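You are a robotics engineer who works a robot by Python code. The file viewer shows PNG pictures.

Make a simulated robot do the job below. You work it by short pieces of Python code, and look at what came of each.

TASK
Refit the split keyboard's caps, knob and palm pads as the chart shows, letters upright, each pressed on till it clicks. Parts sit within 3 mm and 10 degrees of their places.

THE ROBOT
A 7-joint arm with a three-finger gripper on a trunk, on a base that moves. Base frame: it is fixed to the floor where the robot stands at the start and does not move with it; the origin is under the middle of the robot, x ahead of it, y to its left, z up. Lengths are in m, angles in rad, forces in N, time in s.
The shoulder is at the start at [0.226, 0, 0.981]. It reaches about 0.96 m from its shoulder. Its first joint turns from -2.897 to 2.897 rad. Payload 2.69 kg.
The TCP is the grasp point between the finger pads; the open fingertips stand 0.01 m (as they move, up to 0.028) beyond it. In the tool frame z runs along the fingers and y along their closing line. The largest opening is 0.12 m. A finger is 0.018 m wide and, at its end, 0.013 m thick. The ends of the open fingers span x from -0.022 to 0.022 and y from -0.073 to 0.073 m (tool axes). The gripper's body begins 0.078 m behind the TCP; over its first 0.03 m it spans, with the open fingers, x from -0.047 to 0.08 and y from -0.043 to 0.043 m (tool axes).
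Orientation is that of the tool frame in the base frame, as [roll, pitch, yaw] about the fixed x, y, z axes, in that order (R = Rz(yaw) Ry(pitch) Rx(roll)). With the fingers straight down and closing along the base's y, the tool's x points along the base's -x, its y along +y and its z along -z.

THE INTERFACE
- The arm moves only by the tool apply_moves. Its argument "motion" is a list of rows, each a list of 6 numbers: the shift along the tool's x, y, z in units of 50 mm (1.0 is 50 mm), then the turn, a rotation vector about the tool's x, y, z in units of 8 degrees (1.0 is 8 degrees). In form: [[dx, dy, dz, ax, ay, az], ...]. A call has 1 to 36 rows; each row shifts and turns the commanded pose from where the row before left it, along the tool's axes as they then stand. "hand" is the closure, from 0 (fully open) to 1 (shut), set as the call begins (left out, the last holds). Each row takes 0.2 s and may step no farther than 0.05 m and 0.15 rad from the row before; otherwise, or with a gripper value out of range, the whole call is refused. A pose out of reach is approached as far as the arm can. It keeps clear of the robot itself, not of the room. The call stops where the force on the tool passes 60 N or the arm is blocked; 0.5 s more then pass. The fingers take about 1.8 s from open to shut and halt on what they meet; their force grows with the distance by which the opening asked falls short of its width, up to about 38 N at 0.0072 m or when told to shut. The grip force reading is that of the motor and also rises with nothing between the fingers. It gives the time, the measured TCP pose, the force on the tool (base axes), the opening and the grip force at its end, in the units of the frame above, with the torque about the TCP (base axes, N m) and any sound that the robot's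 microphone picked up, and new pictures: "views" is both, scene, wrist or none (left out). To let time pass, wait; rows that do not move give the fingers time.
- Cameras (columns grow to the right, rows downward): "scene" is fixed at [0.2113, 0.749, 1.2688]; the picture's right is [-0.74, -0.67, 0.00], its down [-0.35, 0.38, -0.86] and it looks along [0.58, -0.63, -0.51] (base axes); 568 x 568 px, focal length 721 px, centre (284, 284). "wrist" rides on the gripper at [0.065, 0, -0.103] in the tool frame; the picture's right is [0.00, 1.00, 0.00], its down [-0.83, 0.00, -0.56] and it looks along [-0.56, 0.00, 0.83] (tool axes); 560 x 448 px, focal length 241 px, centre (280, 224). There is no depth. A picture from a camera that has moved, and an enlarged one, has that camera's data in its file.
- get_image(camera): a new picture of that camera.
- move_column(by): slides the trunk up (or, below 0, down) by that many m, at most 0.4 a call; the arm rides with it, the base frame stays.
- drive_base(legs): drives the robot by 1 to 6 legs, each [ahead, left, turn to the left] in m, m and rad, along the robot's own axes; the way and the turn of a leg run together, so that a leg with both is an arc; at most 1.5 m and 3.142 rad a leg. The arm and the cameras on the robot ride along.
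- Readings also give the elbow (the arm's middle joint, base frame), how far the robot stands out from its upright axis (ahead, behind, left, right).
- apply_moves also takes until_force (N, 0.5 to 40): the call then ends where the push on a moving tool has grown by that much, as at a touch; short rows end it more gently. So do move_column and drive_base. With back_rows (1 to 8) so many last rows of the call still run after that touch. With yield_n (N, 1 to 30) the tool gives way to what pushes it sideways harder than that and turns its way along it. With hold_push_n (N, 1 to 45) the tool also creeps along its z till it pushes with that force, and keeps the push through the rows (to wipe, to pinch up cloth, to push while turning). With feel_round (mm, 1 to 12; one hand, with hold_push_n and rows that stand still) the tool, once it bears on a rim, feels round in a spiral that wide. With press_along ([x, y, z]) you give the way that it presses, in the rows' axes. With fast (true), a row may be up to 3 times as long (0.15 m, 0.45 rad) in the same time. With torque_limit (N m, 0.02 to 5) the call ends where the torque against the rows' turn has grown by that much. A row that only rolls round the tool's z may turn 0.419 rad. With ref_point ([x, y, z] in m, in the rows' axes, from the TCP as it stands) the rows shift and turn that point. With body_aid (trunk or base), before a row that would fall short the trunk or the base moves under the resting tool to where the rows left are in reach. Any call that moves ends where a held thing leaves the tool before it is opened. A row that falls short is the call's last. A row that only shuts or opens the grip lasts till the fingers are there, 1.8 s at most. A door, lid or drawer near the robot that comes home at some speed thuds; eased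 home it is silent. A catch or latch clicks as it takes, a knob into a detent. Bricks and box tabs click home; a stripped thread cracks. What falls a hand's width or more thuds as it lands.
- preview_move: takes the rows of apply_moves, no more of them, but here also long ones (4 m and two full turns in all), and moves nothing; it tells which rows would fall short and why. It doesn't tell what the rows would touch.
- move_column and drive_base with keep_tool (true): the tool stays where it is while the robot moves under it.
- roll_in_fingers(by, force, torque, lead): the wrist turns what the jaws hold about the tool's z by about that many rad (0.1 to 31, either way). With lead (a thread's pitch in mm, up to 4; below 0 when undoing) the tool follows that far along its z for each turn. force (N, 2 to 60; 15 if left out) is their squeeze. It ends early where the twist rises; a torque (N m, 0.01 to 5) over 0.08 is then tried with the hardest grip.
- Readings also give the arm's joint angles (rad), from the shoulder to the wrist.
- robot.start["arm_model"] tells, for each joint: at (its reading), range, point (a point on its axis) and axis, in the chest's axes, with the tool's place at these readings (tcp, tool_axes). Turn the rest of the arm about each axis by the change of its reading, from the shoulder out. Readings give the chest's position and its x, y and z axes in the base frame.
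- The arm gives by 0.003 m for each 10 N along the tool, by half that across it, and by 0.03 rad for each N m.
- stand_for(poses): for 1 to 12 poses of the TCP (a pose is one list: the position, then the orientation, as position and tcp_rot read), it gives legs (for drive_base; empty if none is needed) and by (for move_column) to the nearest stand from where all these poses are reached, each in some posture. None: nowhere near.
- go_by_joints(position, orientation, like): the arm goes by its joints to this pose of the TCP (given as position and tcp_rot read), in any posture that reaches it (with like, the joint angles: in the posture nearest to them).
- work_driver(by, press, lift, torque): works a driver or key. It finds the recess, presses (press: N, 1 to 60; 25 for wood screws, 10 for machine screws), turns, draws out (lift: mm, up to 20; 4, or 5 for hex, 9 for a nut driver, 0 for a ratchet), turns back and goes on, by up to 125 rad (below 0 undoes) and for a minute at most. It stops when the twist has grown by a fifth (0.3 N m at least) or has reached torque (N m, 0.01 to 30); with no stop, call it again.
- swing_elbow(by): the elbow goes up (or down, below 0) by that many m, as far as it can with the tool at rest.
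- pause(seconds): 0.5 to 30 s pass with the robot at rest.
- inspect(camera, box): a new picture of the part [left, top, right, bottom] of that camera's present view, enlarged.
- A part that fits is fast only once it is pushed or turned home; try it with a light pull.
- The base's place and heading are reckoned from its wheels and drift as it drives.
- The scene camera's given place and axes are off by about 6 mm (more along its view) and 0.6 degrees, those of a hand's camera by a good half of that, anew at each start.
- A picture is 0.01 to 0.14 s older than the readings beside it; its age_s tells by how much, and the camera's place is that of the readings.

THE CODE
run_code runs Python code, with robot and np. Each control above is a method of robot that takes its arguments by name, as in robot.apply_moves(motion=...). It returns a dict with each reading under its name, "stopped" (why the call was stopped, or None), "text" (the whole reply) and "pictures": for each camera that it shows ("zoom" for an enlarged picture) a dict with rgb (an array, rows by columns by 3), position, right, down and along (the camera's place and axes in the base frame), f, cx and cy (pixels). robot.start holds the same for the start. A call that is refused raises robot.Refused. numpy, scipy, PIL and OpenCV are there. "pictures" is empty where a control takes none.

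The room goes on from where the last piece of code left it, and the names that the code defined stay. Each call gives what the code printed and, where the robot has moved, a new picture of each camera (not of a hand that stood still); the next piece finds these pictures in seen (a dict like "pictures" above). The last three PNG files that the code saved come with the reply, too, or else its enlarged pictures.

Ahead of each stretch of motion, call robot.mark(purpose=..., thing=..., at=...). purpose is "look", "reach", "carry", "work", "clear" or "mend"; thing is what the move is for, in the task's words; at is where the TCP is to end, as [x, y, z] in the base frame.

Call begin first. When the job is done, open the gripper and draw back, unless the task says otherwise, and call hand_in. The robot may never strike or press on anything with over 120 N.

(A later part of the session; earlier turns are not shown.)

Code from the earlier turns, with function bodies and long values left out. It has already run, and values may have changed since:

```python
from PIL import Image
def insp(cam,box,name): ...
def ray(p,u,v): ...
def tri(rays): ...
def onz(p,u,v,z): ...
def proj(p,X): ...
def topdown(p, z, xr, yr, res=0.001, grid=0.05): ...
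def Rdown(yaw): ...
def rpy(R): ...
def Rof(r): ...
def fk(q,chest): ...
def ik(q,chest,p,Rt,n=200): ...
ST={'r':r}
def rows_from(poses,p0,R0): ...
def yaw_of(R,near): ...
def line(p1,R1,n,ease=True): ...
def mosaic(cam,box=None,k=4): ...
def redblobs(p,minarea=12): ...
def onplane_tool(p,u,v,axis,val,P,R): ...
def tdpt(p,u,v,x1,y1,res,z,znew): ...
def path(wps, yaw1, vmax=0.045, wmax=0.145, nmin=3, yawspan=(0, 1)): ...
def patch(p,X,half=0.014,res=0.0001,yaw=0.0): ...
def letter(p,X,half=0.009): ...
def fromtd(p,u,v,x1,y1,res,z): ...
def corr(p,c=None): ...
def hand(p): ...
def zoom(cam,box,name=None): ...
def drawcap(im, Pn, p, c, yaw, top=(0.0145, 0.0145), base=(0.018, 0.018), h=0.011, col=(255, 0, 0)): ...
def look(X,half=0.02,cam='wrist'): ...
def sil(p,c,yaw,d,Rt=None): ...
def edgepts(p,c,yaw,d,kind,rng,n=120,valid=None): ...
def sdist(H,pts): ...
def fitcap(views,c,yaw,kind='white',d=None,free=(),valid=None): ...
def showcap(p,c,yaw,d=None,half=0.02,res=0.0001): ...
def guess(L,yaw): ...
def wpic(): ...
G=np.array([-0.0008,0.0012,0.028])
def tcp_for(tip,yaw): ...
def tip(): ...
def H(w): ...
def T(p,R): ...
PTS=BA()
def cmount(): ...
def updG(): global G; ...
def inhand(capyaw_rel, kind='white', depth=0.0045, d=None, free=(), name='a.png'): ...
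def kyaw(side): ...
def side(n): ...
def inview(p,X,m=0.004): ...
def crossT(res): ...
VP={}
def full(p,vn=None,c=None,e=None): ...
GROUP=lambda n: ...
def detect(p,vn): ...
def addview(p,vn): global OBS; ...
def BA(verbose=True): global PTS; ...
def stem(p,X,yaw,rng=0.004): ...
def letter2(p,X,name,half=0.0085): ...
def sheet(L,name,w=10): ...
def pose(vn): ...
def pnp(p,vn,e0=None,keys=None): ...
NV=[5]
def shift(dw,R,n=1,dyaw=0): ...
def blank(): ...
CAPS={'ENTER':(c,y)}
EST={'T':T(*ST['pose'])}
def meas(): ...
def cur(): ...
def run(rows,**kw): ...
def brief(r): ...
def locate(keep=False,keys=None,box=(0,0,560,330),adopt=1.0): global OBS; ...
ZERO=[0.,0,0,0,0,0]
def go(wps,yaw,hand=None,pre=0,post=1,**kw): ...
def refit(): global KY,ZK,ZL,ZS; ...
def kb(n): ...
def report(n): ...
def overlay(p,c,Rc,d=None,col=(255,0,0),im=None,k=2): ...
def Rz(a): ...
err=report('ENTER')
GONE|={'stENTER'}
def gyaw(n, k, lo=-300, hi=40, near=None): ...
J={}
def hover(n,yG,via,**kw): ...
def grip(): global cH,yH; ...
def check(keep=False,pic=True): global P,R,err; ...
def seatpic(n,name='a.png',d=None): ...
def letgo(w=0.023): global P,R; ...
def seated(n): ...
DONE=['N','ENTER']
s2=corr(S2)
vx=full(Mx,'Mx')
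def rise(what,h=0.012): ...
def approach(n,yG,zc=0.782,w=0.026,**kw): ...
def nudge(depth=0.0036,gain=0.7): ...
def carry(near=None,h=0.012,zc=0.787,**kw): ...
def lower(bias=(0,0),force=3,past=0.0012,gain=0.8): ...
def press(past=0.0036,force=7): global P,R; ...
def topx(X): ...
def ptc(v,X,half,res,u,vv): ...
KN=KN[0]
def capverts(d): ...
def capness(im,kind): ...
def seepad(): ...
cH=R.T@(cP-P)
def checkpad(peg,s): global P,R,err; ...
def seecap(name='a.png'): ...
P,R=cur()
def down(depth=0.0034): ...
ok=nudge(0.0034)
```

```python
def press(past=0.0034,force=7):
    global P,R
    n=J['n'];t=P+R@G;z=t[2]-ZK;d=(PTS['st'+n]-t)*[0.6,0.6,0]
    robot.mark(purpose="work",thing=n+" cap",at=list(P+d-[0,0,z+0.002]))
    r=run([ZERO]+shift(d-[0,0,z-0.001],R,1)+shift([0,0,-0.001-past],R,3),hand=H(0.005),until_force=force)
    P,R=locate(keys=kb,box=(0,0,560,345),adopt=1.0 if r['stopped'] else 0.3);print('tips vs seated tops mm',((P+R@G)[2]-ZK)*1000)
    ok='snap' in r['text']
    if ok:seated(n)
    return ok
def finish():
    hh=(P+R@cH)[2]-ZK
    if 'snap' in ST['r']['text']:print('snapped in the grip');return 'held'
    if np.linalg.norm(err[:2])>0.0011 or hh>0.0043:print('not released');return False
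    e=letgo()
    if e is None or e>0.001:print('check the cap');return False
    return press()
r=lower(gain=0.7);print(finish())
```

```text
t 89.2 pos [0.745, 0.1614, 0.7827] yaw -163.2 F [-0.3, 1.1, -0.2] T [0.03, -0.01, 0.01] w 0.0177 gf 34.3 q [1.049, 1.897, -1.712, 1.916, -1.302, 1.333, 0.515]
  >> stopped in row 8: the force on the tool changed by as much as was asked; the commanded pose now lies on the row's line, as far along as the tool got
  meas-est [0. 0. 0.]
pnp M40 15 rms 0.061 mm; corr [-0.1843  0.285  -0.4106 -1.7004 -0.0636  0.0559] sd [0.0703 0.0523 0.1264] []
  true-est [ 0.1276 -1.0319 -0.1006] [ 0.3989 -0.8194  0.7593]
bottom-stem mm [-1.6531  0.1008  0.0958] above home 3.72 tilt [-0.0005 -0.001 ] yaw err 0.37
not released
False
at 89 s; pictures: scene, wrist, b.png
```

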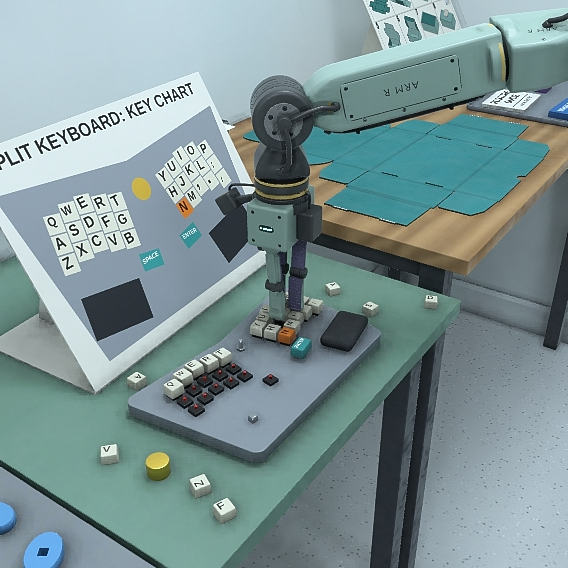

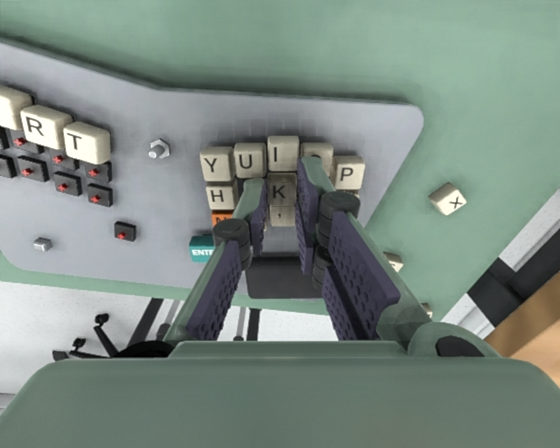

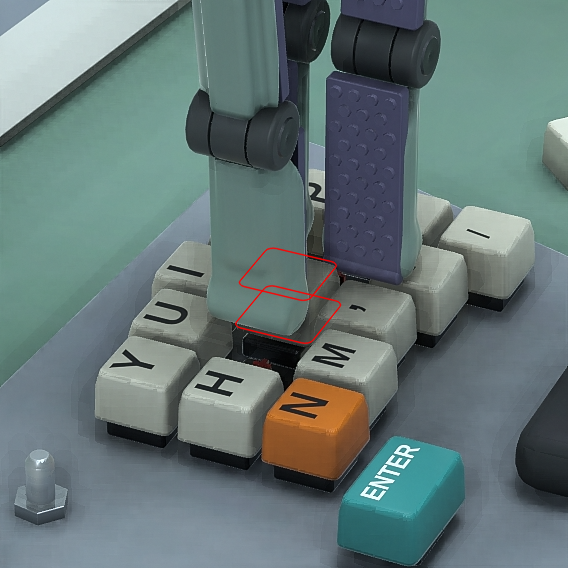

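```python
def centre(gain=0.75):
    run(shift([-err[0]*gain,-err[1]*gain,0],R,1));check()
centre();print(finish())
```

```text
t 89.6 pos [0.745, 0.1607, 0.7822] yaw -163.3 F [0.6, -1.0, 0.6] T [0.06, -0.01, -0.04] w 0.0177 gf 34.0 q [1.049, 1.897, -1.712, 1.913, -1.3, 1.335, 0.513]
  meas-est [-0.6659  0.1155 -0.5217]
pnp M41 15 rms 0.057 mm; corr [-1.043   0.8956  0.4434 -0.9274 -0.0378  1.3965] sd [0.0712 0.0515 0.1266] []
  true-est [-0.6953 -0.5976  0.1093] [-0.0386  0.6662 -0.2685]
bottom-stem mm [-1.1333 -0.574   0.2048] above home 3.83 tilt [-0.0011 -0.001 ] yaw err 0.35
not released
False
at 90 s; pictures: scene, wrist, b.png
```

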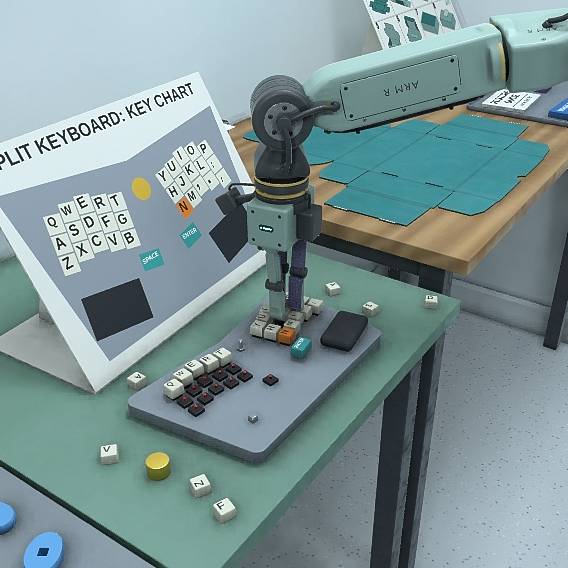

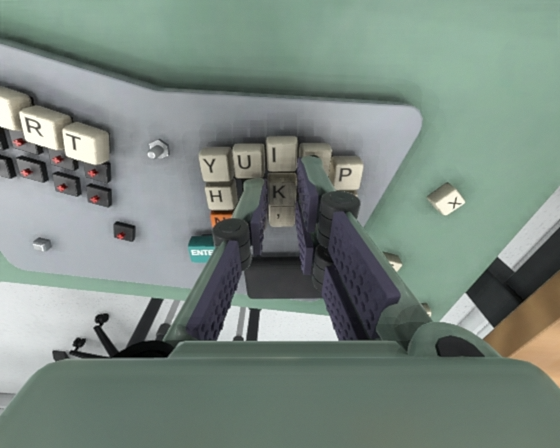

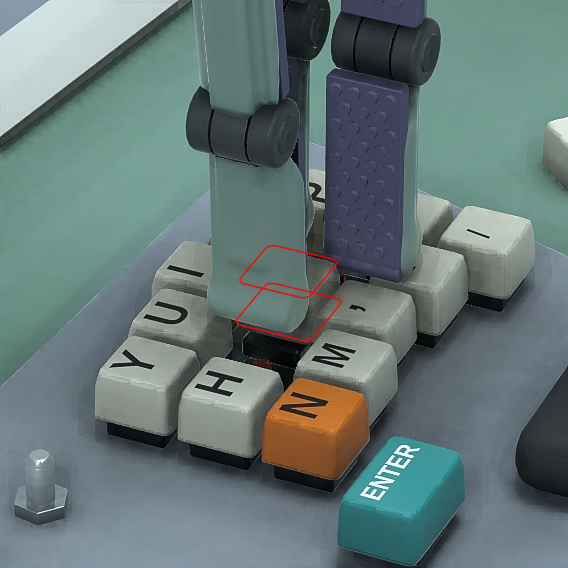

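```python
centre(0.85);print(finish())
```

```text
t 90.0 pos [0.7454, 0.161, 0.7828] yaw -163.2 F [0.5, 0.1, -0.9] T [0.03, 0.01, 0.02] w 0.0177 gf 34.0 q [1.045, 1.897, -1.712, 1.911, -1.3, 1.335, 0.513]
  meas-est [-0.976   1.2879  0.0619]
pnp M42 15 rms 0.06 mm; corr [ 0.1073 -0.3617 -0.3171 -2.0575 -0.2252  0.0909] sd [0.0722 0.0526 0.1289] []
  true-est [-0.2974  0.08    0.0254] [ 0.0128 -0.0623  0.1883]
bottom-stem mm [-0.465  -0.0055  0.2303] above home 3.85 tilt [-0.0011 -0.001 ] yaw err 0.37
t 91.0 pos [0.7468, 0.162, 0.7858] yaw -163.1 F [-0.5, 0.1, 0.6] T [0.01, 0.04, -0.02] w 0.0221 gf 0.1 q [1.044, 1.901, -1.707, 1.908, -1.295, 1.34, 0.513]
  meas-est [-0.0005  1.8623 -0.8328]
pnp M43 15 rms 0.061 mm; corr [ 0.8994  0.1677 -0.6873 -1.4548  0.8349 -1.527 ] sd [0.0741 0.056  0.1294] []
  true-est [ 0.7484  0.8382 -0.7988] [-0.2637 -1.1172  0.0303]
tips over seated tops mm 3.7015911867916973
letter off its place (if 1 mm proud) mm [ 0.0001 -0.2017  0.    ]
t 92.7 pos [0.7453, 0.16, 0.7821] yaw -163.2 F [-0.7, 0.2, 1.7] T [0.01, 0.03, 0.01] w 0.0029 gf 0.1 q [1.045, 1.895, -1.716, 1.909, -1.304, 1.333, 0.513]
  >> heard: snap
  meas-est [-1.437  -0.1429  1.8685]
pnp M44 15 rms 0.056 mm; corr [ 0.3815  0.2293  0.7135 -0.7513  0.5509 -0.7918] sd [0.0722 0.05   0.1317] []
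  true-est [-0.4352 -0.9246  1.8044] [-0.1698  1.0934 -0.1066]
tips vs seated tops mm -1.5958882752282744
True
at 93 s; pictures: scene, wrist, b.png, a.png
```

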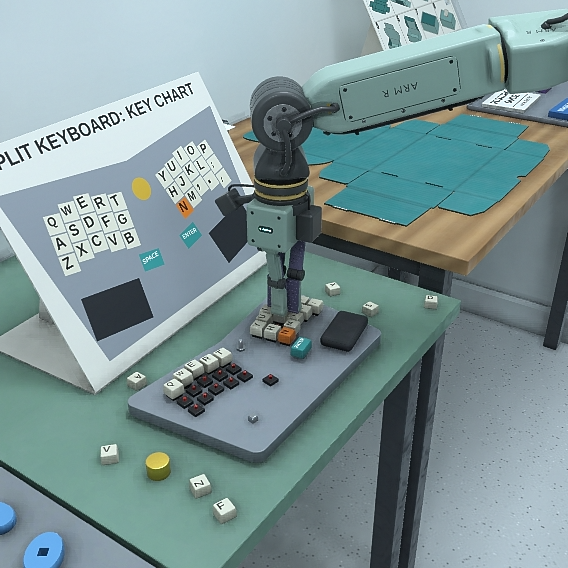

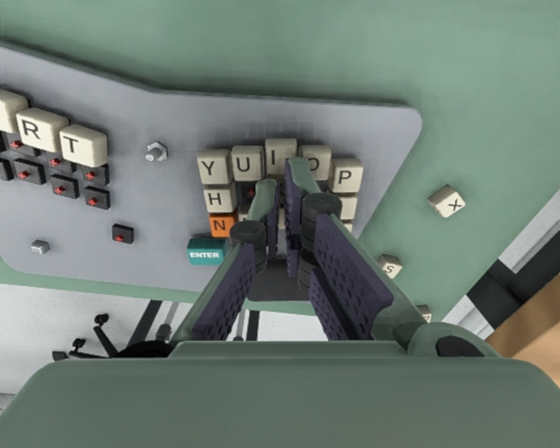

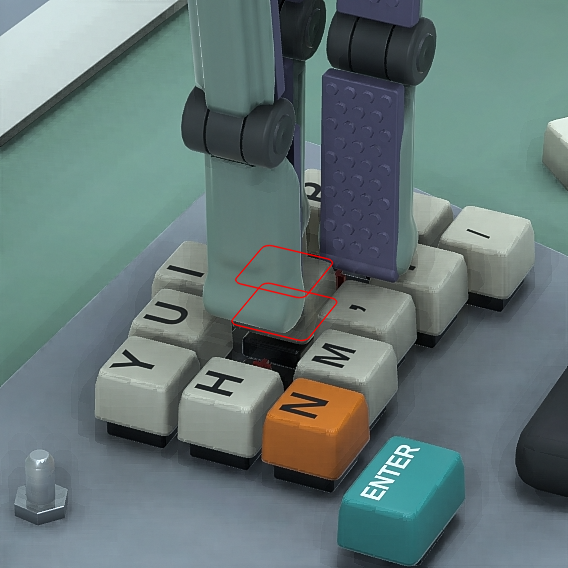

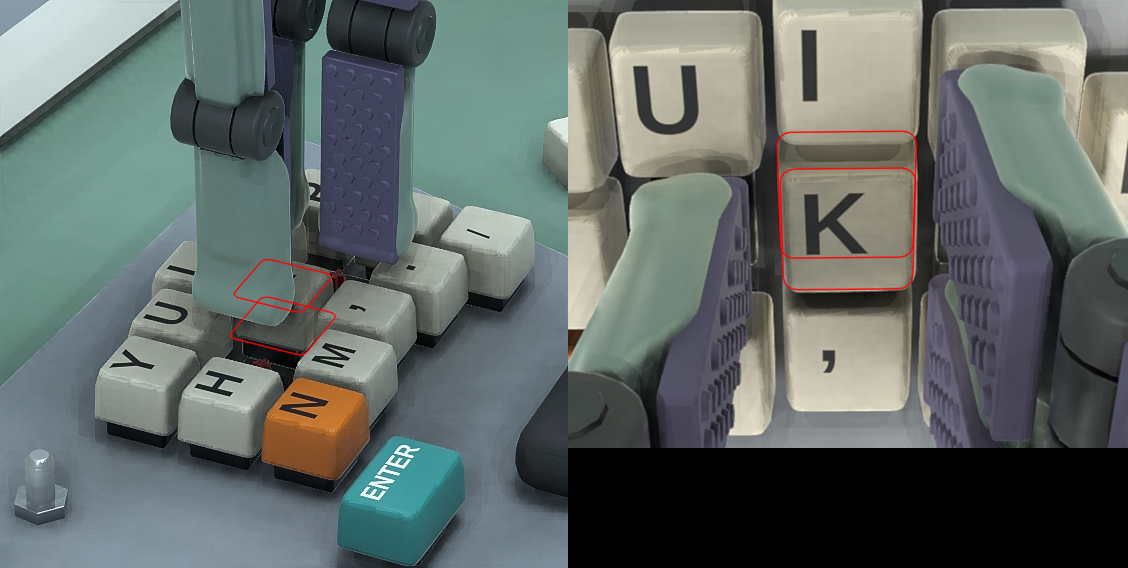

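```python
def approach(n,yG,zc=0.782,w=0.026,**kw):
    c=CAPS[n][0];t0=tip();u=(c-t0)*[1,1,0];L=np.linalg.norm(u);u/=L
    a=t0+u*min(0.025,0.25*L);a[2]=zc-0.004;b=c-u*0.016;b[2]=0.766
    kw.setdefault('yawspan',(0,0.85))
    return hover(n,yG,[a,b,c+[0,0,0.015]],hand=H(w),**kw)
def pick(depth=0.0034):
    if J['moved']:print('cap not where expected');return False
    ok=down(depth)
    if not ok and not J['moved']:ok=nudge(depth)
    return ok and grip()
rise("K cap")
approach('X',gyaw('X',-1))
```

```text
t 93.2 pos [0.7453, 0.1611, 0.7925] yaw -163.3 F [-0.6, 0.3, 0.4] T [0.01, -0.01, 0.0] w 0.0039 gf 0.0 q [1.049, 1.909, -1.695, 1.908, -1.285, 1.347, 0.51]
  meas-est [-1.1413  1.3839  0.9105]
t 95.0 pos [0.7608, 0.034, 0.7669] yaw -205.4 F [0.2, -0.4, 0.5] T [0.0, 0.03, 0.02] w 0.0254 gf 0.1 q [1.206, 1.852, -1.752, 1.756, -1.321, 1.34, 0.935]
  meas-est [-1.4866  0.241  -0.893 ]
  rows 8
pnp M45 25 rms 0.074 mm; corr [ 0.4878  0.3554 -0.5809  1.1363  1.1156 -0.0293] sd [0.0466 0.0527 0.0614] []
  true-est [-0.6208 -0.5264 -0.7805] [ 1.5445 -4.4314 -2.5255]
cap moved [ 0.1455 -0.0459  0.    ] -0.4 (120, 0.68) free z 0.47 | rel to tips [ 0.3627 -0.6413  8.2236] dyaw -0.25 ['LO', 'LP', 'LR', 'LT', 'LU', 'LX', 'LY', 'stA', 'stB', 'stC', 'stD', 'stF', 'stG', 'stL', 'stS', 'stV', 'stX', 'stZ', 'K_,', 'K_.', 'K_I', 'LD', 'K_H', 'K_M', 'K_K']
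at 95 s; pictures: scene, wrist, a.png
```

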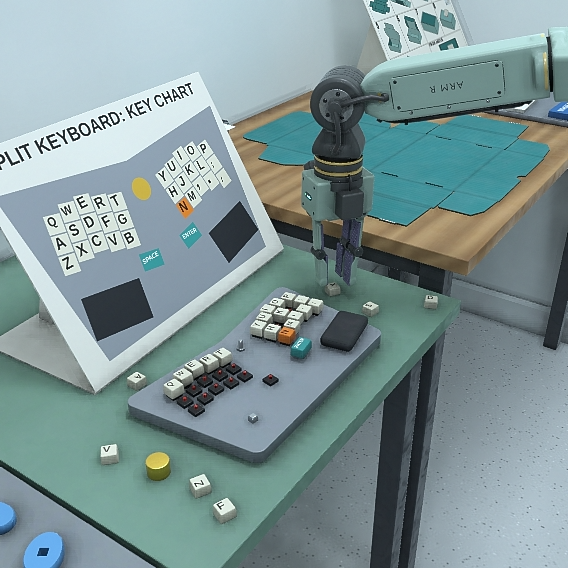

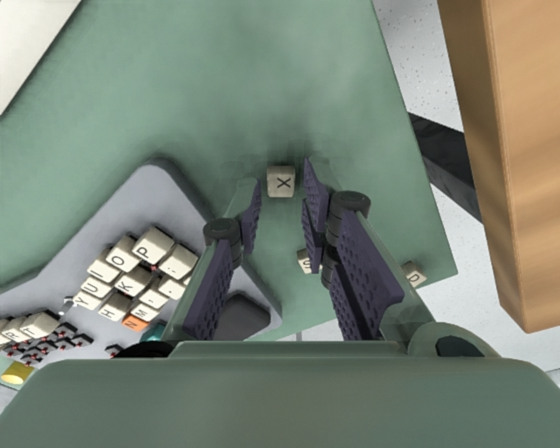

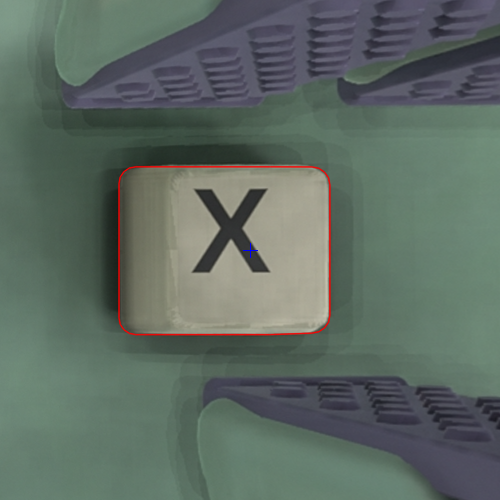

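```python
if pick(0.004):carry(near=-90,h=0.007)
```

```text
t 95.7 pos [0.7612, 0.034, 0.756] yaw -205.3 F [1.2, 0.3, -0.4] T [0.01, 0.0, 0.01] w 0.0254 gf 0.0 q [1.199, 1.838, -1.772, 1.756, -1.339, 1.326, 0.941]
  meas-est [-0.8432  0.7284  0.6984]
pnp M46 19 rms 0.06 mm; corr [ 0.1107  0.505  -0.2486 -0.2011 -0.0377 -0.4375] sd [0.0681 0.0946 0.1034] []
  true-est [-0.0751  0.5143  0.634 ] [-0.3939 -0.1997  1.1389]
cap moved [ 0.1401 -0.0956  0.    ] -0.8 (120, 0.74) free z 0.44 | rel to tips [ 0.2932  0.4756 -3.3662] dyaw -0.7 ['LO', 'LP', 'LT', 'LU', 'LX', 'LY', 'stC', 'stD', 'stF', 'stG', 'stL', 'stX', 'stZ', 'K_,', 'K_.', 'K_I', 'K_H', 'K_M', 'K_K']
t 96.7 pos [0.7611, 0.0341, 0.756] yaw -205.3 F [-0.5, 0.2, -0.1] T [-0.01, 0.0, -0.03] w 0.0177 gf 31.9 q [1.199, 1.838, -1.772, 1.756, -1.339, 1.325, 0.941]
  >> mean force: [-0.04, 0.11, 0.11]
  meas-est [-0.8958  0.5126  0.3148]
in hand [ 0.3016 -0.0529 -3.3662] yaw 90.4 (120, 0.39)
in hand [ 0.0283 -0.0813 -2.7973] yaw 90.37 (120, 0.52)
t 101.1 pos [0.7043, 0.335, 0.7894] yaw -93.0 F [0.8, -0.1, -0.6] T [0.01, -0.01, 0.02] w 0.0177 gf 31.9 q [0.721, 1.803, -1.599, 2.0, -1.368, 1.452, -0.258]
  meas-est [0.1097 1.9941 0.1999]
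  rows 21
pnp M47 9 rms 0.075 mm; corr [-0.7756 -1.1415 -0.5851 -1.5936  0.7182  0.6946] sd [0.0926 0.0712 0.2097] []
  true-est [-0.1821 -0.5986  0.5263] [-0.352   1.8012 -1.5604]
bottom-stem mm [-0.2482 -0.6118  7.5259] above home 11.15 tilt [-0.0018 -0.0004] yaw err -0.09
at 101 s; pictures: scene, wrist, a.png, b.png
```

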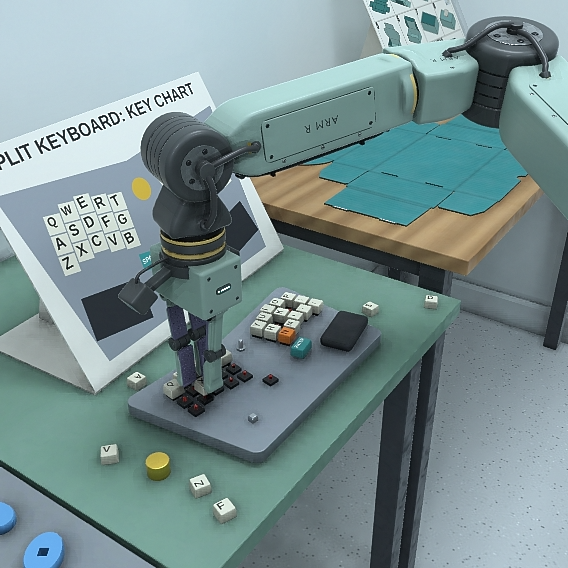

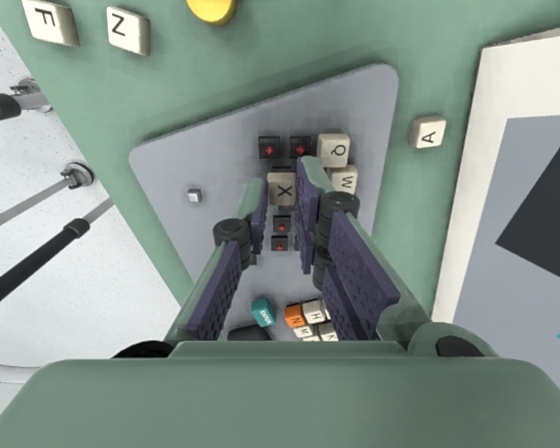

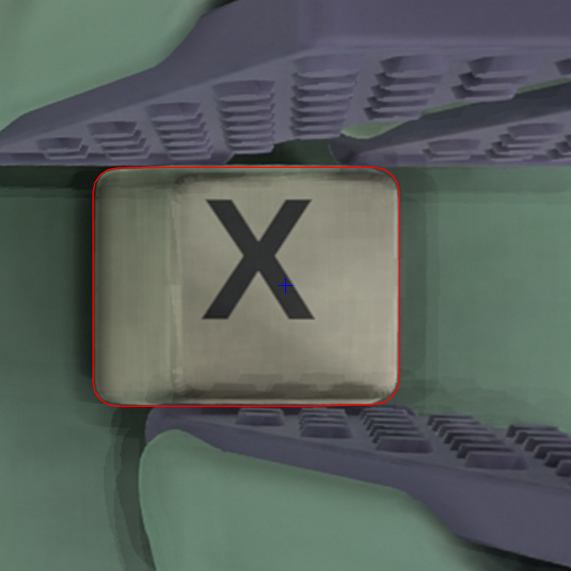

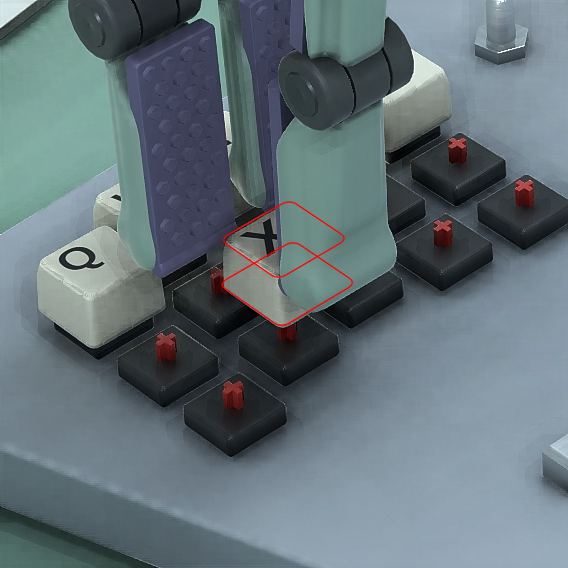

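```python
r=lower(force=7,past=0.0006,gain=0.7)
```

```text
t 103.0 pos [0.7045, 0.3348, 0.7807] yaw -93.1 F [0.5, 0.0, 2.5] T [0.02, 0.0, 0.01] w 0.0177 gf 32.1 q [0.717, 1.791, -1.618, 2.002, -1.388, 1.438, -0.253]
  meas-est [0.8328 2.5606 2.1597]
pnp M48 7 rms 0.044 mm; corr [-1.5198 -1.5416 -0.8364  0.6045  0.8514  1.4502] sd [0.0798 0.0905 0.2082] []
  true-est [0.3114 0.164  1.6711] [ 1.0948  0.6227 -1.1004]
bottom-stem mm [ 0.2144  0.0211 -2.552 ] above home 1.07 tilt [-0.0024  0.0007] yaw err -0.15
at 103 s; pictures: scene, wrist, b.png
```

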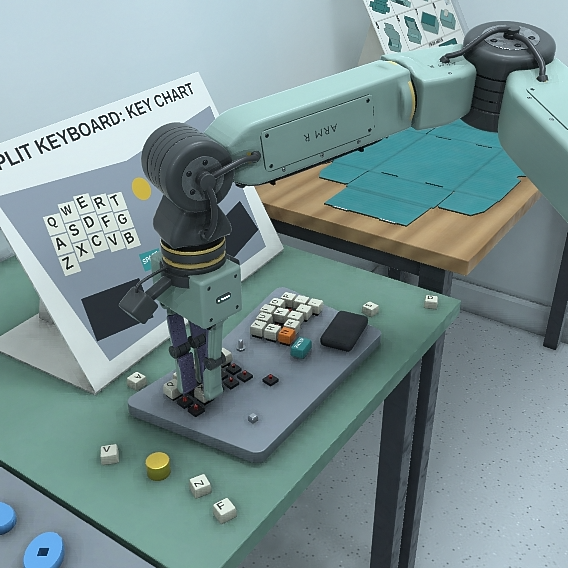

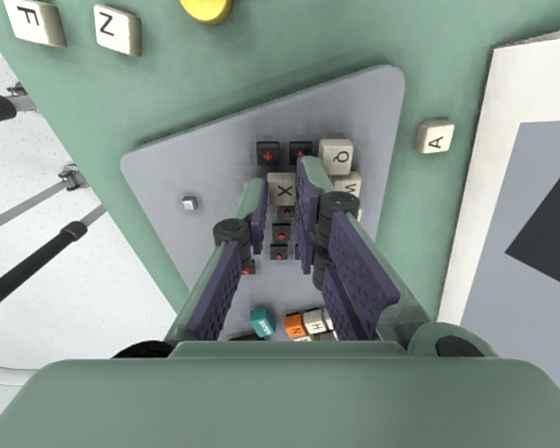

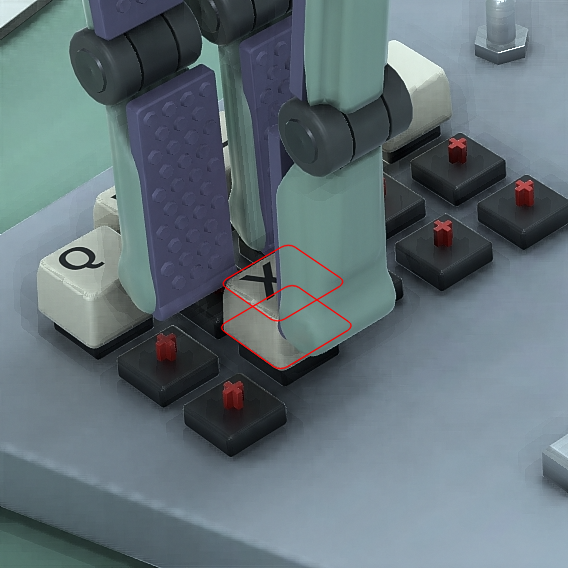

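```python
r=run(shift([0,0,-0.0015],R,2),until_force=6);check()
```

```text
t 103.7 pos [0.7033, 0.3351, 0.7801] yaw -93.0 F [0.2, 0.1, 5.6] T [0.05, 0.07, -0.01] w 0.0177 gf 32.1 q [0.717, 1.789, -1.62, 2.004, -1.389, 1.435, -0.253]
  >> heard: snap
  meas-est [-1.0618  2.0947  1.2895]
pnp M49 7 rms 0.051 mm; corr [ 0.1211 -0.4261 -0.9405  0.9501  1.1558  0.0097] sd [0.08   0.0908 0.2097] []
  true-est [-0.3255  0.2116  0.5978] [ 3.279  -2.5604  0.6834]
bottom-stem mm [-0.0164  0.3545 -3.4518] above home 0.17 tilt [0.0001 0.004 ] yaw err -0.11
at 104 s; pictures: scene, wrist, b.png
```

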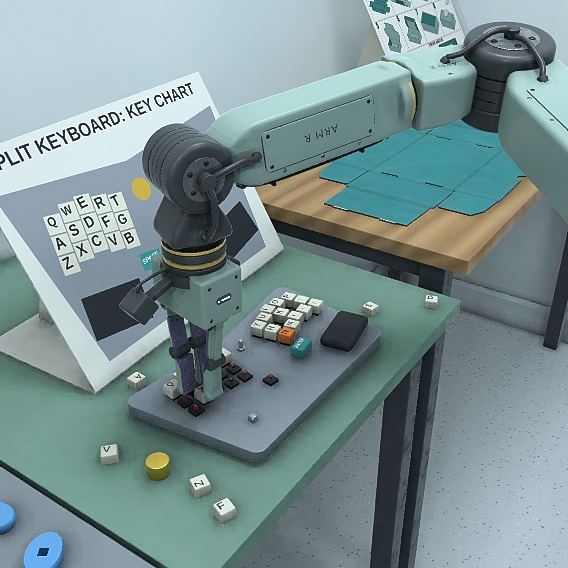

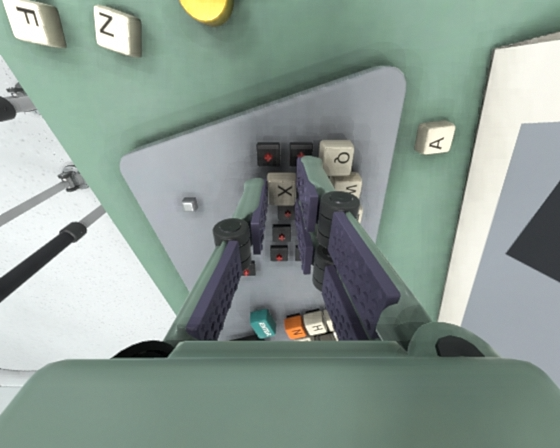

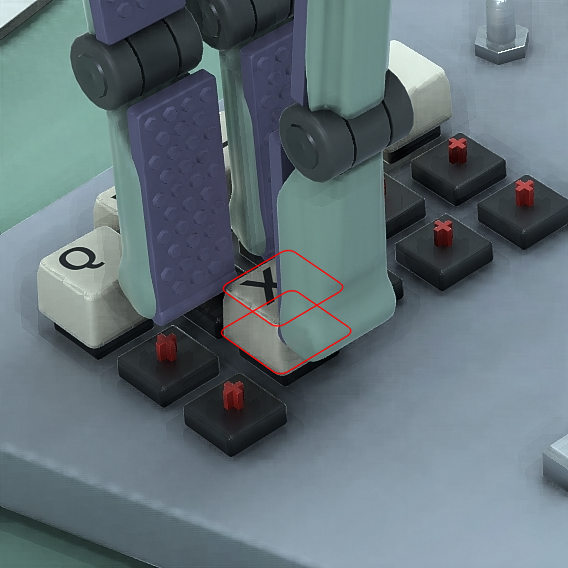

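```python
def pull_release(what,w=0.022,up=0.013,f=2.5):
    fz=ST['r']['contact_force'][2];d=max(0.0,(fz+f))*0.0003
    EST['T'][2,3]-=max(fz,0)*0.0003
    r=run(shift([0,0,d],R,1)+[ZERO]*2)
    if r['stopped'] or r['contact_force'][2]>-0.9:print('pull unclear');return False
    P_,_=cur();robot.mark(purpose="clear",thing=what,at=list(P_+[0,0,up]))
    run([ZERO]+shift([0,0,up],R,1),hand=H(w));return True
seated('X');GONE.add('stX')
if pull_release("X cap"):approach('V',gyaw('V',-1))
```

```text
t 104.4 pos [0.7033, 0.3351, 0.7801] yaw -93.0 F [2.4, 2.3, -2.2] T [0.12, -0.05, -0.02] w 0.0177 gf 31.7 q [0.719, 1.791, -1.62, 2.005, -1.389, 1.435, -0.251]
  >> mean force: [2.59, 2.1, -2.23]
  meas-est [-0.7751  1.8959 -0.0166]
t 105.5 pos [0.7028, 0.334, 0.794] yaw -93.1 F [0.3, 0.7, 0.6] T [-0.02, -0.01, 0.01] w 0.0208 gf 0.0 q [0.726, 1.806, -1.592, 2.004, -1.363, 1.452, -0.257]
  meas-est [-1.0889  1.12    0.4513]
t 107.0 pos [0.7281, 0.4489, 0.7704] yaw -126.4 F [-0.2, 0.9, 0.5] T [-0.01, 0.01, 0.01] w 0.0258 gf 0.0 q [0.377, 1.81, -1.71, 1.759, -1.356, 1.398, 0.407]
  meas-est [2.084  0.3617 1.3178]
  rows 7
pnp M50 4 rms 0.056 mm; corr [-1.1856 -1.9628 -0.0382 -1.5341  0.1568  1.6556] sd [0.0969 0.1016 0.1565] []
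  true-est [ 1.5132 -1.9271  0.6837] [-5.2665  3.0841  0.5062]
cap moved [ 0.1955 -0.0458  0.    ] 0.6 (120, 0.89) free z -0.43 | rel to tips [ 0.968  -2.2008  9.6756] dyaw 0.6 ['LA', 'stZ', 'LV', 'LF']
at 107 s; pictures: scene, wrist, a.png
```

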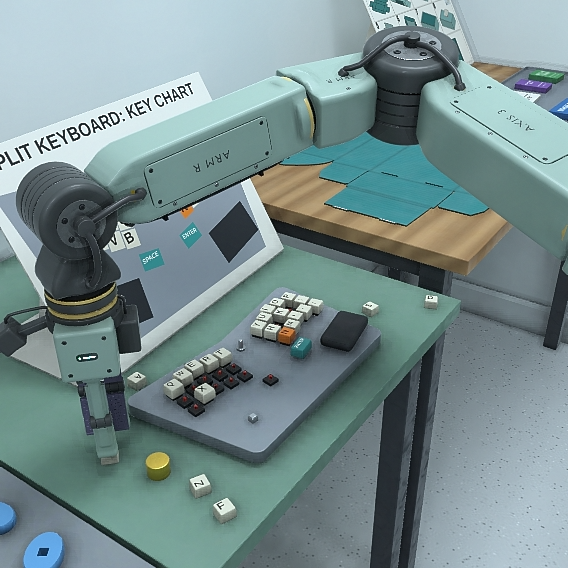

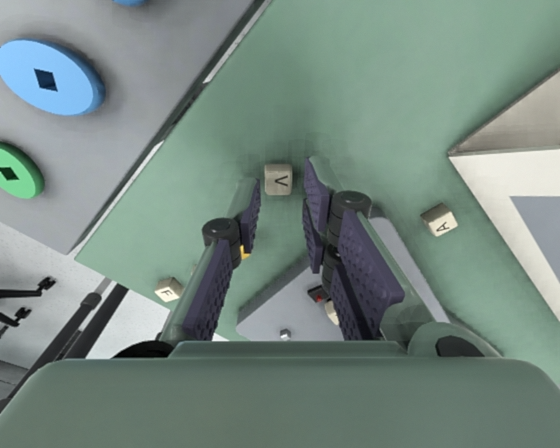

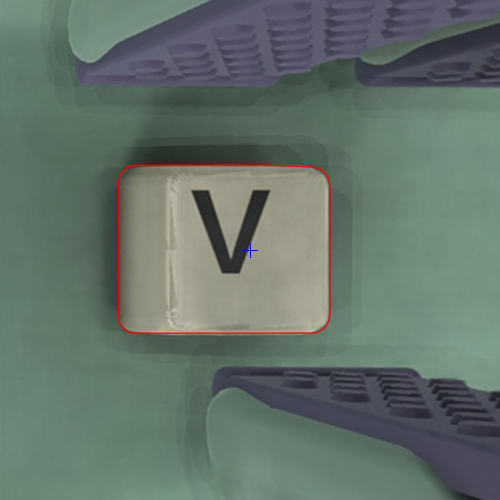

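```python
if pick(0.004):
    carry(near=-90,h=0.007)
    if np.linalg.norm(err[:2])<0.003:r=lower(force=7,past=0.0018,gain=0.7)
```

```text
t 107.8 pos [0.7269, 0.45, 0.7557] yaw -126.3 F [-0.7, 0.1, -0.2] T [-0.01, 0.03, -0.01] w 0.0258 gf 0.0 q [0.372, 1.792, -1.731, 1.765, -1.377, 1.377, 0.415]
  meas-est [0.5993 1.8248 0.291 ]
pnp M51 3 rms 0.045 mm; corr [-1.3894 -2.2244 -0.3628 -0.7029 -0.3407  0.6956] sd [0.1568 0.129  0.1613] []
  true-est [-0.1879 -0.2775  0.0067] [ 2.7664 -1.7847  1.7298]
cap moved [ 0.1318 -0.0447  0.    ] 0.6 (120, 0.56) free z -0.92 | rel to tips [ 0.2162 -0.0593 -3.9935] dyaw 0.47 ['LA', 'stZ', 'LF']
t 108.8 pos [0.7262, 0.4515, 0.7549] yaw -126.2 F [-1.5, 0.0, -0.5] T [0.02, 0.0, 0.02] w 0.0173 gf 34.2 q [0.37, 1.792, -1.731, 1.765, -1.379, 1.375, 0.415]
  >> mean force: [-0.28, 0.21, -0.11]
  meas-est [ 0.2182  2.444  -0.3596]
in hand [-0.2713 -0.1207 -3.9935] yaw 90.29 (120, 0.52)
in hand [-0.1812 -0.1158 -4.1747] yaw 90.28 (119, 0.51)
t 110.7 pos [0.6994, 0.298, 0.7925] yaw -93.1 F [-0.5, 0.2, -0.1] T [0.0, 0.02, 0.03] w 0.0173 gf 33.5 q [0.82, 1.787, -1.583, 2.046, -1.382, 1.466, -0.309]
  meas-est [-3.2394  3.8198  2.665 ]
  rows 8
pnp M52 12 rms 0.06 mm; corr [ 0.1699 -1.2989 -0.2231 -0.6595 -0.002   0.8196] sd [0.0872 0.039  0.1387] []
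  true-est [-2.6201  1.6046  2.0912] [-3.609   2.3862 -3.9664]
bottom-stem mm [-2.7076  1.4728  9.0915] above home 12.72 tilt [-0.0024 -0.0036] yaw err -0.23
at 111 s; pictures: scene, wrist, a.png, b.png
```

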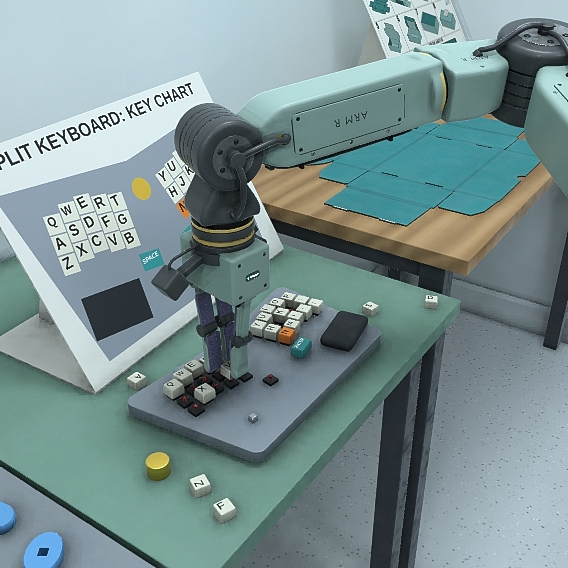

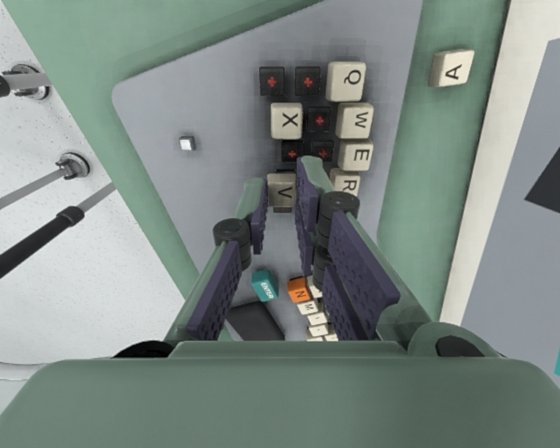

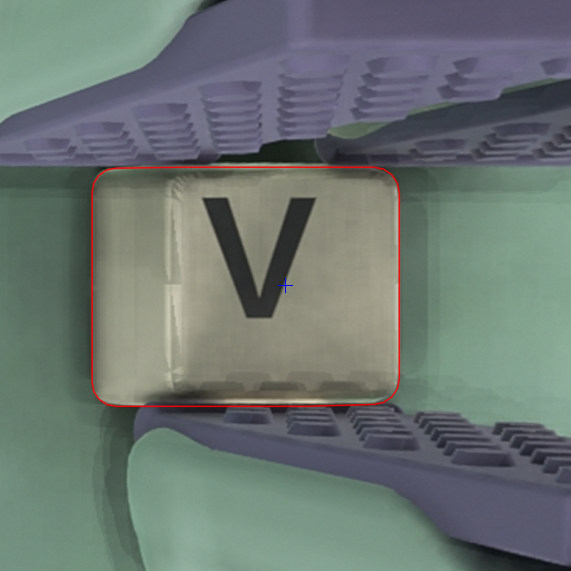

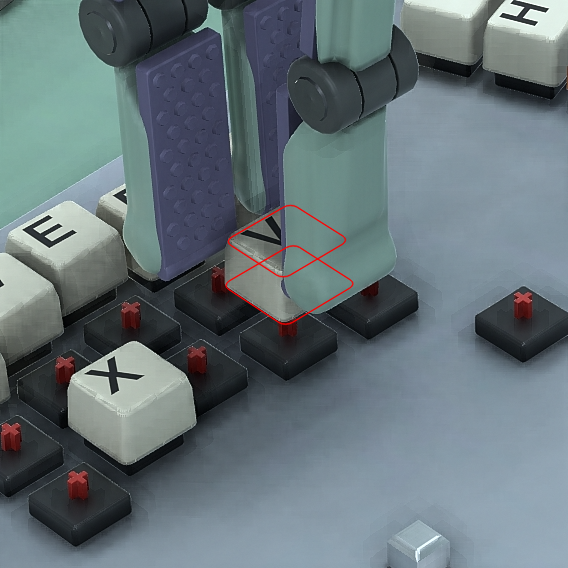

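```python
def closer(zto,gain=0.6):
    run(shift([-err[0]*gain,-err[1]*gain,min(zto-err[2],-0.0005)],R,2)+[ZERO]);check()
closer(0.003)
if np.linalg.norm(err[:2])<0.002:r=lower(force=7,past=0.0018,gain=0.8)
```

```text
t 111.3 pos [0.7027, 0.2963, 0.783] yaw -93.0 F [-0.2, 0.5, 0.1] T [0.0, 0.02, -0.02] w 0.0173 gf 34.3 q [0.819, 1.777, -1.6, 2.04, -1.396, 1.457, -0.312]
  meas-est [ 0.7183  1.4795 -1.9896]
pnp M53 11 rms 0.07 mm; corr [-0.5126 -1.0498 -0.534  -0.4303  0.3489  0.2052] sd [0.0745 0.0416 0.1295] []
  true-est [ 0.3172 -0.406  -2.0292] [-1.1103  1.2561 -0.3452]
bottom-stem mm [-0.8118  0.1426  0.9711] above home 4.59 tilt [-0.0037 -0.0047] yaw err -0.25
t 112.8 pos [0.7027, 0.2974, 0.7779] yaw -93.1 F [-2.8, 0.4, 2.5] T [0.03, 0.09, 0.02] w 0.0173 gf 34.1 q [0.817, 1.772, -1.611, 2.039, -1.407, 1.45, -0.314]
  >> heard: snap
  meas-est [0.2857 2.1757 1.0334]
pnp M54 12 rms 0.092 mm; corr [-0.6655 -0.6358 -0.008  -2.0234  0.3764  0.5682] sd [0.0648 0.0357 0.1261] []
  true-est [ 0.2657 -0.2196  1.219 ] [-0.1254 -1.8395 -0.0069]
bottom-stem mm [ 0.1706 -0.1957 -4.2047] above home -0.58 tilt [-0.0018 -0.0048] yaw err -0.25
at 113 s; pictures: scene, wrist, b.png
```

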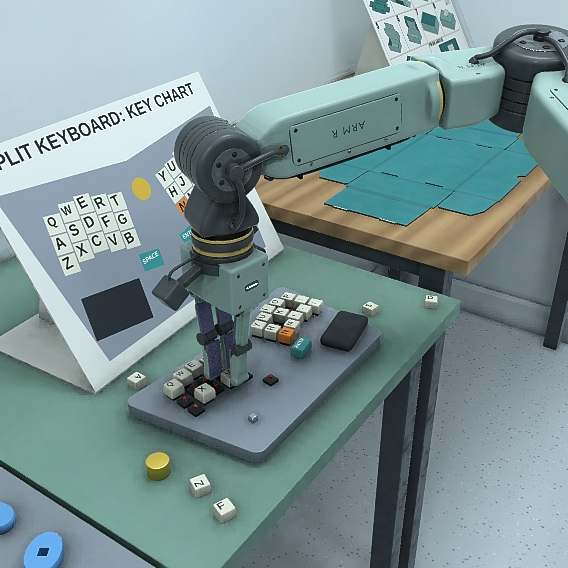

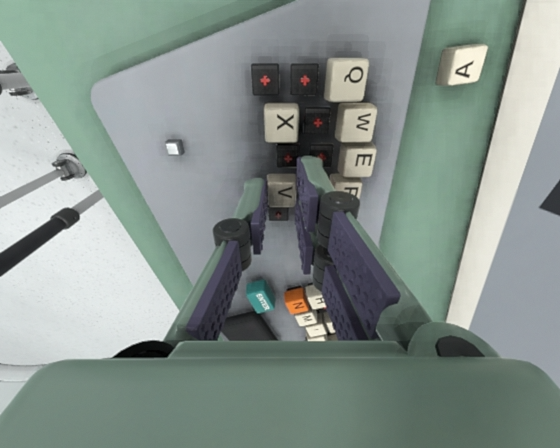

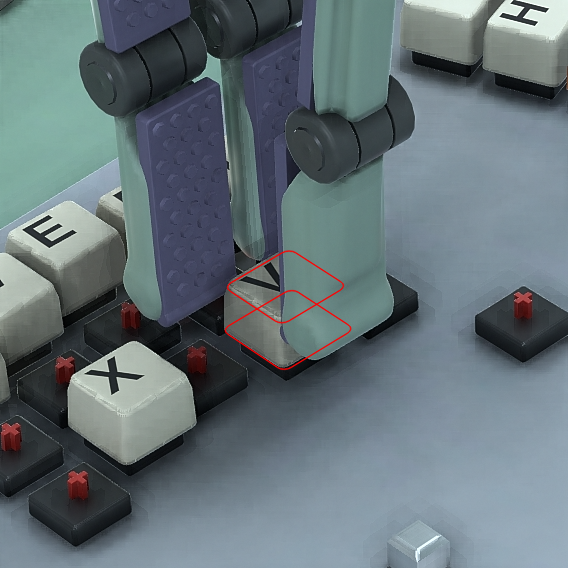

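```python
seated('V');GONE.add('stV')
HS=[(zoom('scene',[140,220,280,360]),ST['pose'])]
__cv=capverts
def capverts(d):
    if 'knob' not in d:return __cv(d)
    an=np.linspace(0,2*np.pi,40,endpoint=False);r=d['D']/2
    return np.array([[rr*np.cos(a),rr*np.sin(a),dz] for rr,dz in ((r-0.0008,0),(r,-0.0008),(r,-d['h']+0.0008),(r-0.0008,-d['h'])) for a in an])
dK=dict(knob=1,D=0.024,h=0.017)
cK,_,dK,q=fitcap([vx,s2],KN,0.0,'gold',d=dK,free=('z','D','h'));print(cK,dK,q)
if pull_release("V cap"):
    yG=np.radians(-82.4);t0=tip()
    robot.mark(purpose="reach",thing="knob",at=list(tcp_for(cK-[0,0,0.009],yG)))
    r=go([[t0[0]-0.005,t0[1]+0.025,0.778],[cK[0]+0.003,cK[1]-0.016,0.770],cK+[0,0,0.015],cK+[0,0,0.009]],yG,hand=H(0.034),nmin=8)
    def seeknob(c):
        P,R=locate(box=(0,0,560,345),adopt=0.6);v=full(look(c,0.025),None,None,VP['M%d'%NV[0]])
        c2,_,_,q=fitcap([v],c,0.0,'gold',d=dK)
        Image.fromarray(showcap(v,c2,0,dK,0.03,0.00012)).save('a.png')
        print('moved',(c2-c)*1000,q,'rel',(R.T@(c2-P)-G)*1000,list(ST['det']));return P,R,c2
    P,R,c2=seeknob(cK)
```

```text
[0.6721 0.4285 0.7357] {'knob': 1, 'D': np.float64(0.023973925052640926), 'h': np.float64(0.017698343054234667)} (240, 0.77)
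t 113.5 pos [0.7026, 0.2971, 0.7775] yaw -93.0 F [-4.1, -1.5, 0.4] T [-0.07, 0.1, -0.03] w 0.0173 gf 34.4 q [0.82, 1.77, -1.611, 2.04, -1.407, 1.447, -0.318]
  >> mean force: [-4.48, 0.3, 1.36]
  meas-est [-1.0565  2.4902 -1.5197]
pull unclear
at 114 s; pictures: scene, wrist, 1471_zoom.png
```

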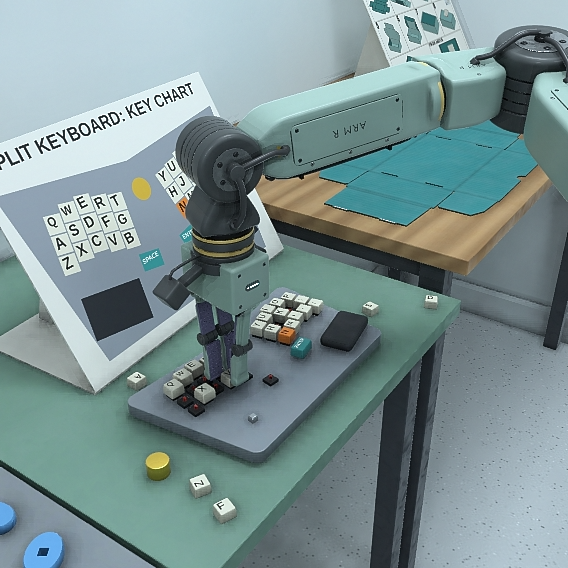

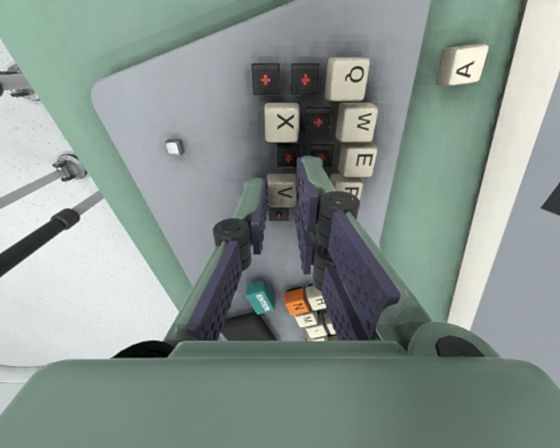

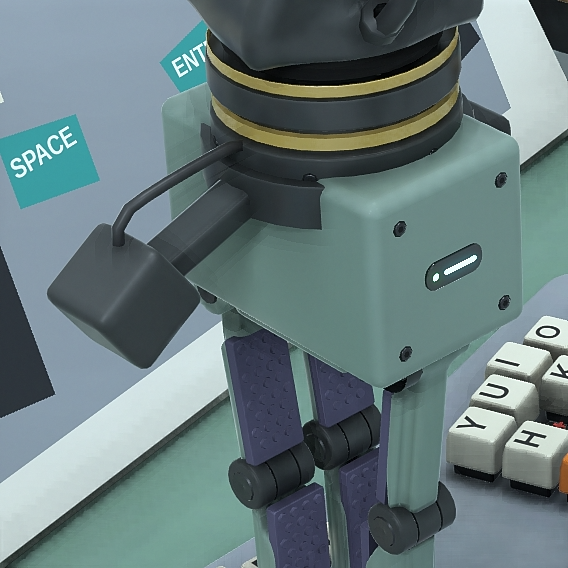

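```python
def pull_release(what,w=0.022,up=0.013,f=2.5):
    fz=ST['r']['contact_force'][2];d=max(0.0,(fz+f))*0.0003+0.0004
    r=run(shift([0,0,d],R,1)+[ZERO]*2)
    if r['stopped'] or r['contact_force'][2]>-0.9:print('pull unclear');return False
    P_,_=meas();EST['T'][2,3]=(P_[2]+r['position'][2])/2-0.0004-r['contact_force'][2]*0.0003
    P_,_=cur();robot.mark(purpose="clear",thing=what,at=list(P_+[0,0,up]))
    run([ZERO]+shift([0,0,up],R,1),hand=H(w));return True
def seeknob(c):
    P,R=locate(box=(0,0,560,345),adopt=0.6);v=full(look(c,0.025),None,None,VP['M%d'%NV[0]])
    c2,_,_,q=fitcap([v],c,0.0,'gold',d=dK)
    Image.fromarray(showcap(v,c2,0,dK,0.03,0.00012)).save('a.png')
    print('moved',(c2-c)*1000,q,'rel',(R.T@(c2-P)-G)*1000,list(ST['det']));return P,R,c2
if pull_release("V cap"):
    yG=np.radians(-82.4);t0=tip()
    robot.mark(purpose="reach",thing="knob",at=list(tcp_for(cK-[0,0,0.009],yG)))
    r=go([[t0[0]-0.005,t0[1]+0.025,0.778],[cK[0]+0.003,cK[1]-0.016,0.770],cK+[0,0,0.015],cK+[0,0,0.009]],yG,hand=H(0.034),nmin=8)
    P,R,c2=seeknob(cK)
```

```text
t 114.2 pos [0.7026, 0.2971, 0.7775] yaw -93.0 F [-4.4, -0.2, -3.1] T [-0.06, 0.07, -0.02] w 0.0173 gf 33.8 q [0.82, 1.77, -1.611, 2.04, -1.405, 1.447, -0.318]
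  >> mean force: [-3.98, 0.01, -1.75]
  meas-est [-1.0796  2.4756 -2.7799]
t 115.7 pos [0.7059, 0.2963, 0.7929] yaw -92.9 F [-0.3, 0.4, -0.5] T [0.0, -0.03, 0.0] w 0.0209 gf 0.1 q [0.819, 1.787, -1.581, 2.026, -1.377, 1.468, -0.326]
  meas-est [2.2942 1.8751 2.1418]
t 117.8 pos [0.6721, 0.4275, 0.7738] yaw -82.4 F [-0.6, -0.7, -1.3] T [0.02, 0.0, -0.02] w 0.0332 gf 0.1 q [0.487, 1.773, -1.632, 1.988, -1.41, 1.431, -0.223]
  meas-est [-0.4626  0.0056  0.2294]
  rows 9
pnp M55 13 rms 0.094 mm; corr [-0.4316 -1.6493 -0.6199 -1.4997  1.3041  0.4448] sd [0.1047 0.0707 0.1191] []
  true-est [-0.4874 -2.5578 -0.0071] [ 0.9809 -1.529  -0.2697]
moved [0.0917 0.008  0.    ] (120, 0.35) rel [2.4378 0.8504 8.9967] ['LA', 'LR', 'stA', 'stC', 'stD', 'stF', 'stG', 'stS', 'stZ', 'LZ', 'LF', 'K_X', 'K_V']
at 118 s; pictures: scene, wrist, a.png
```

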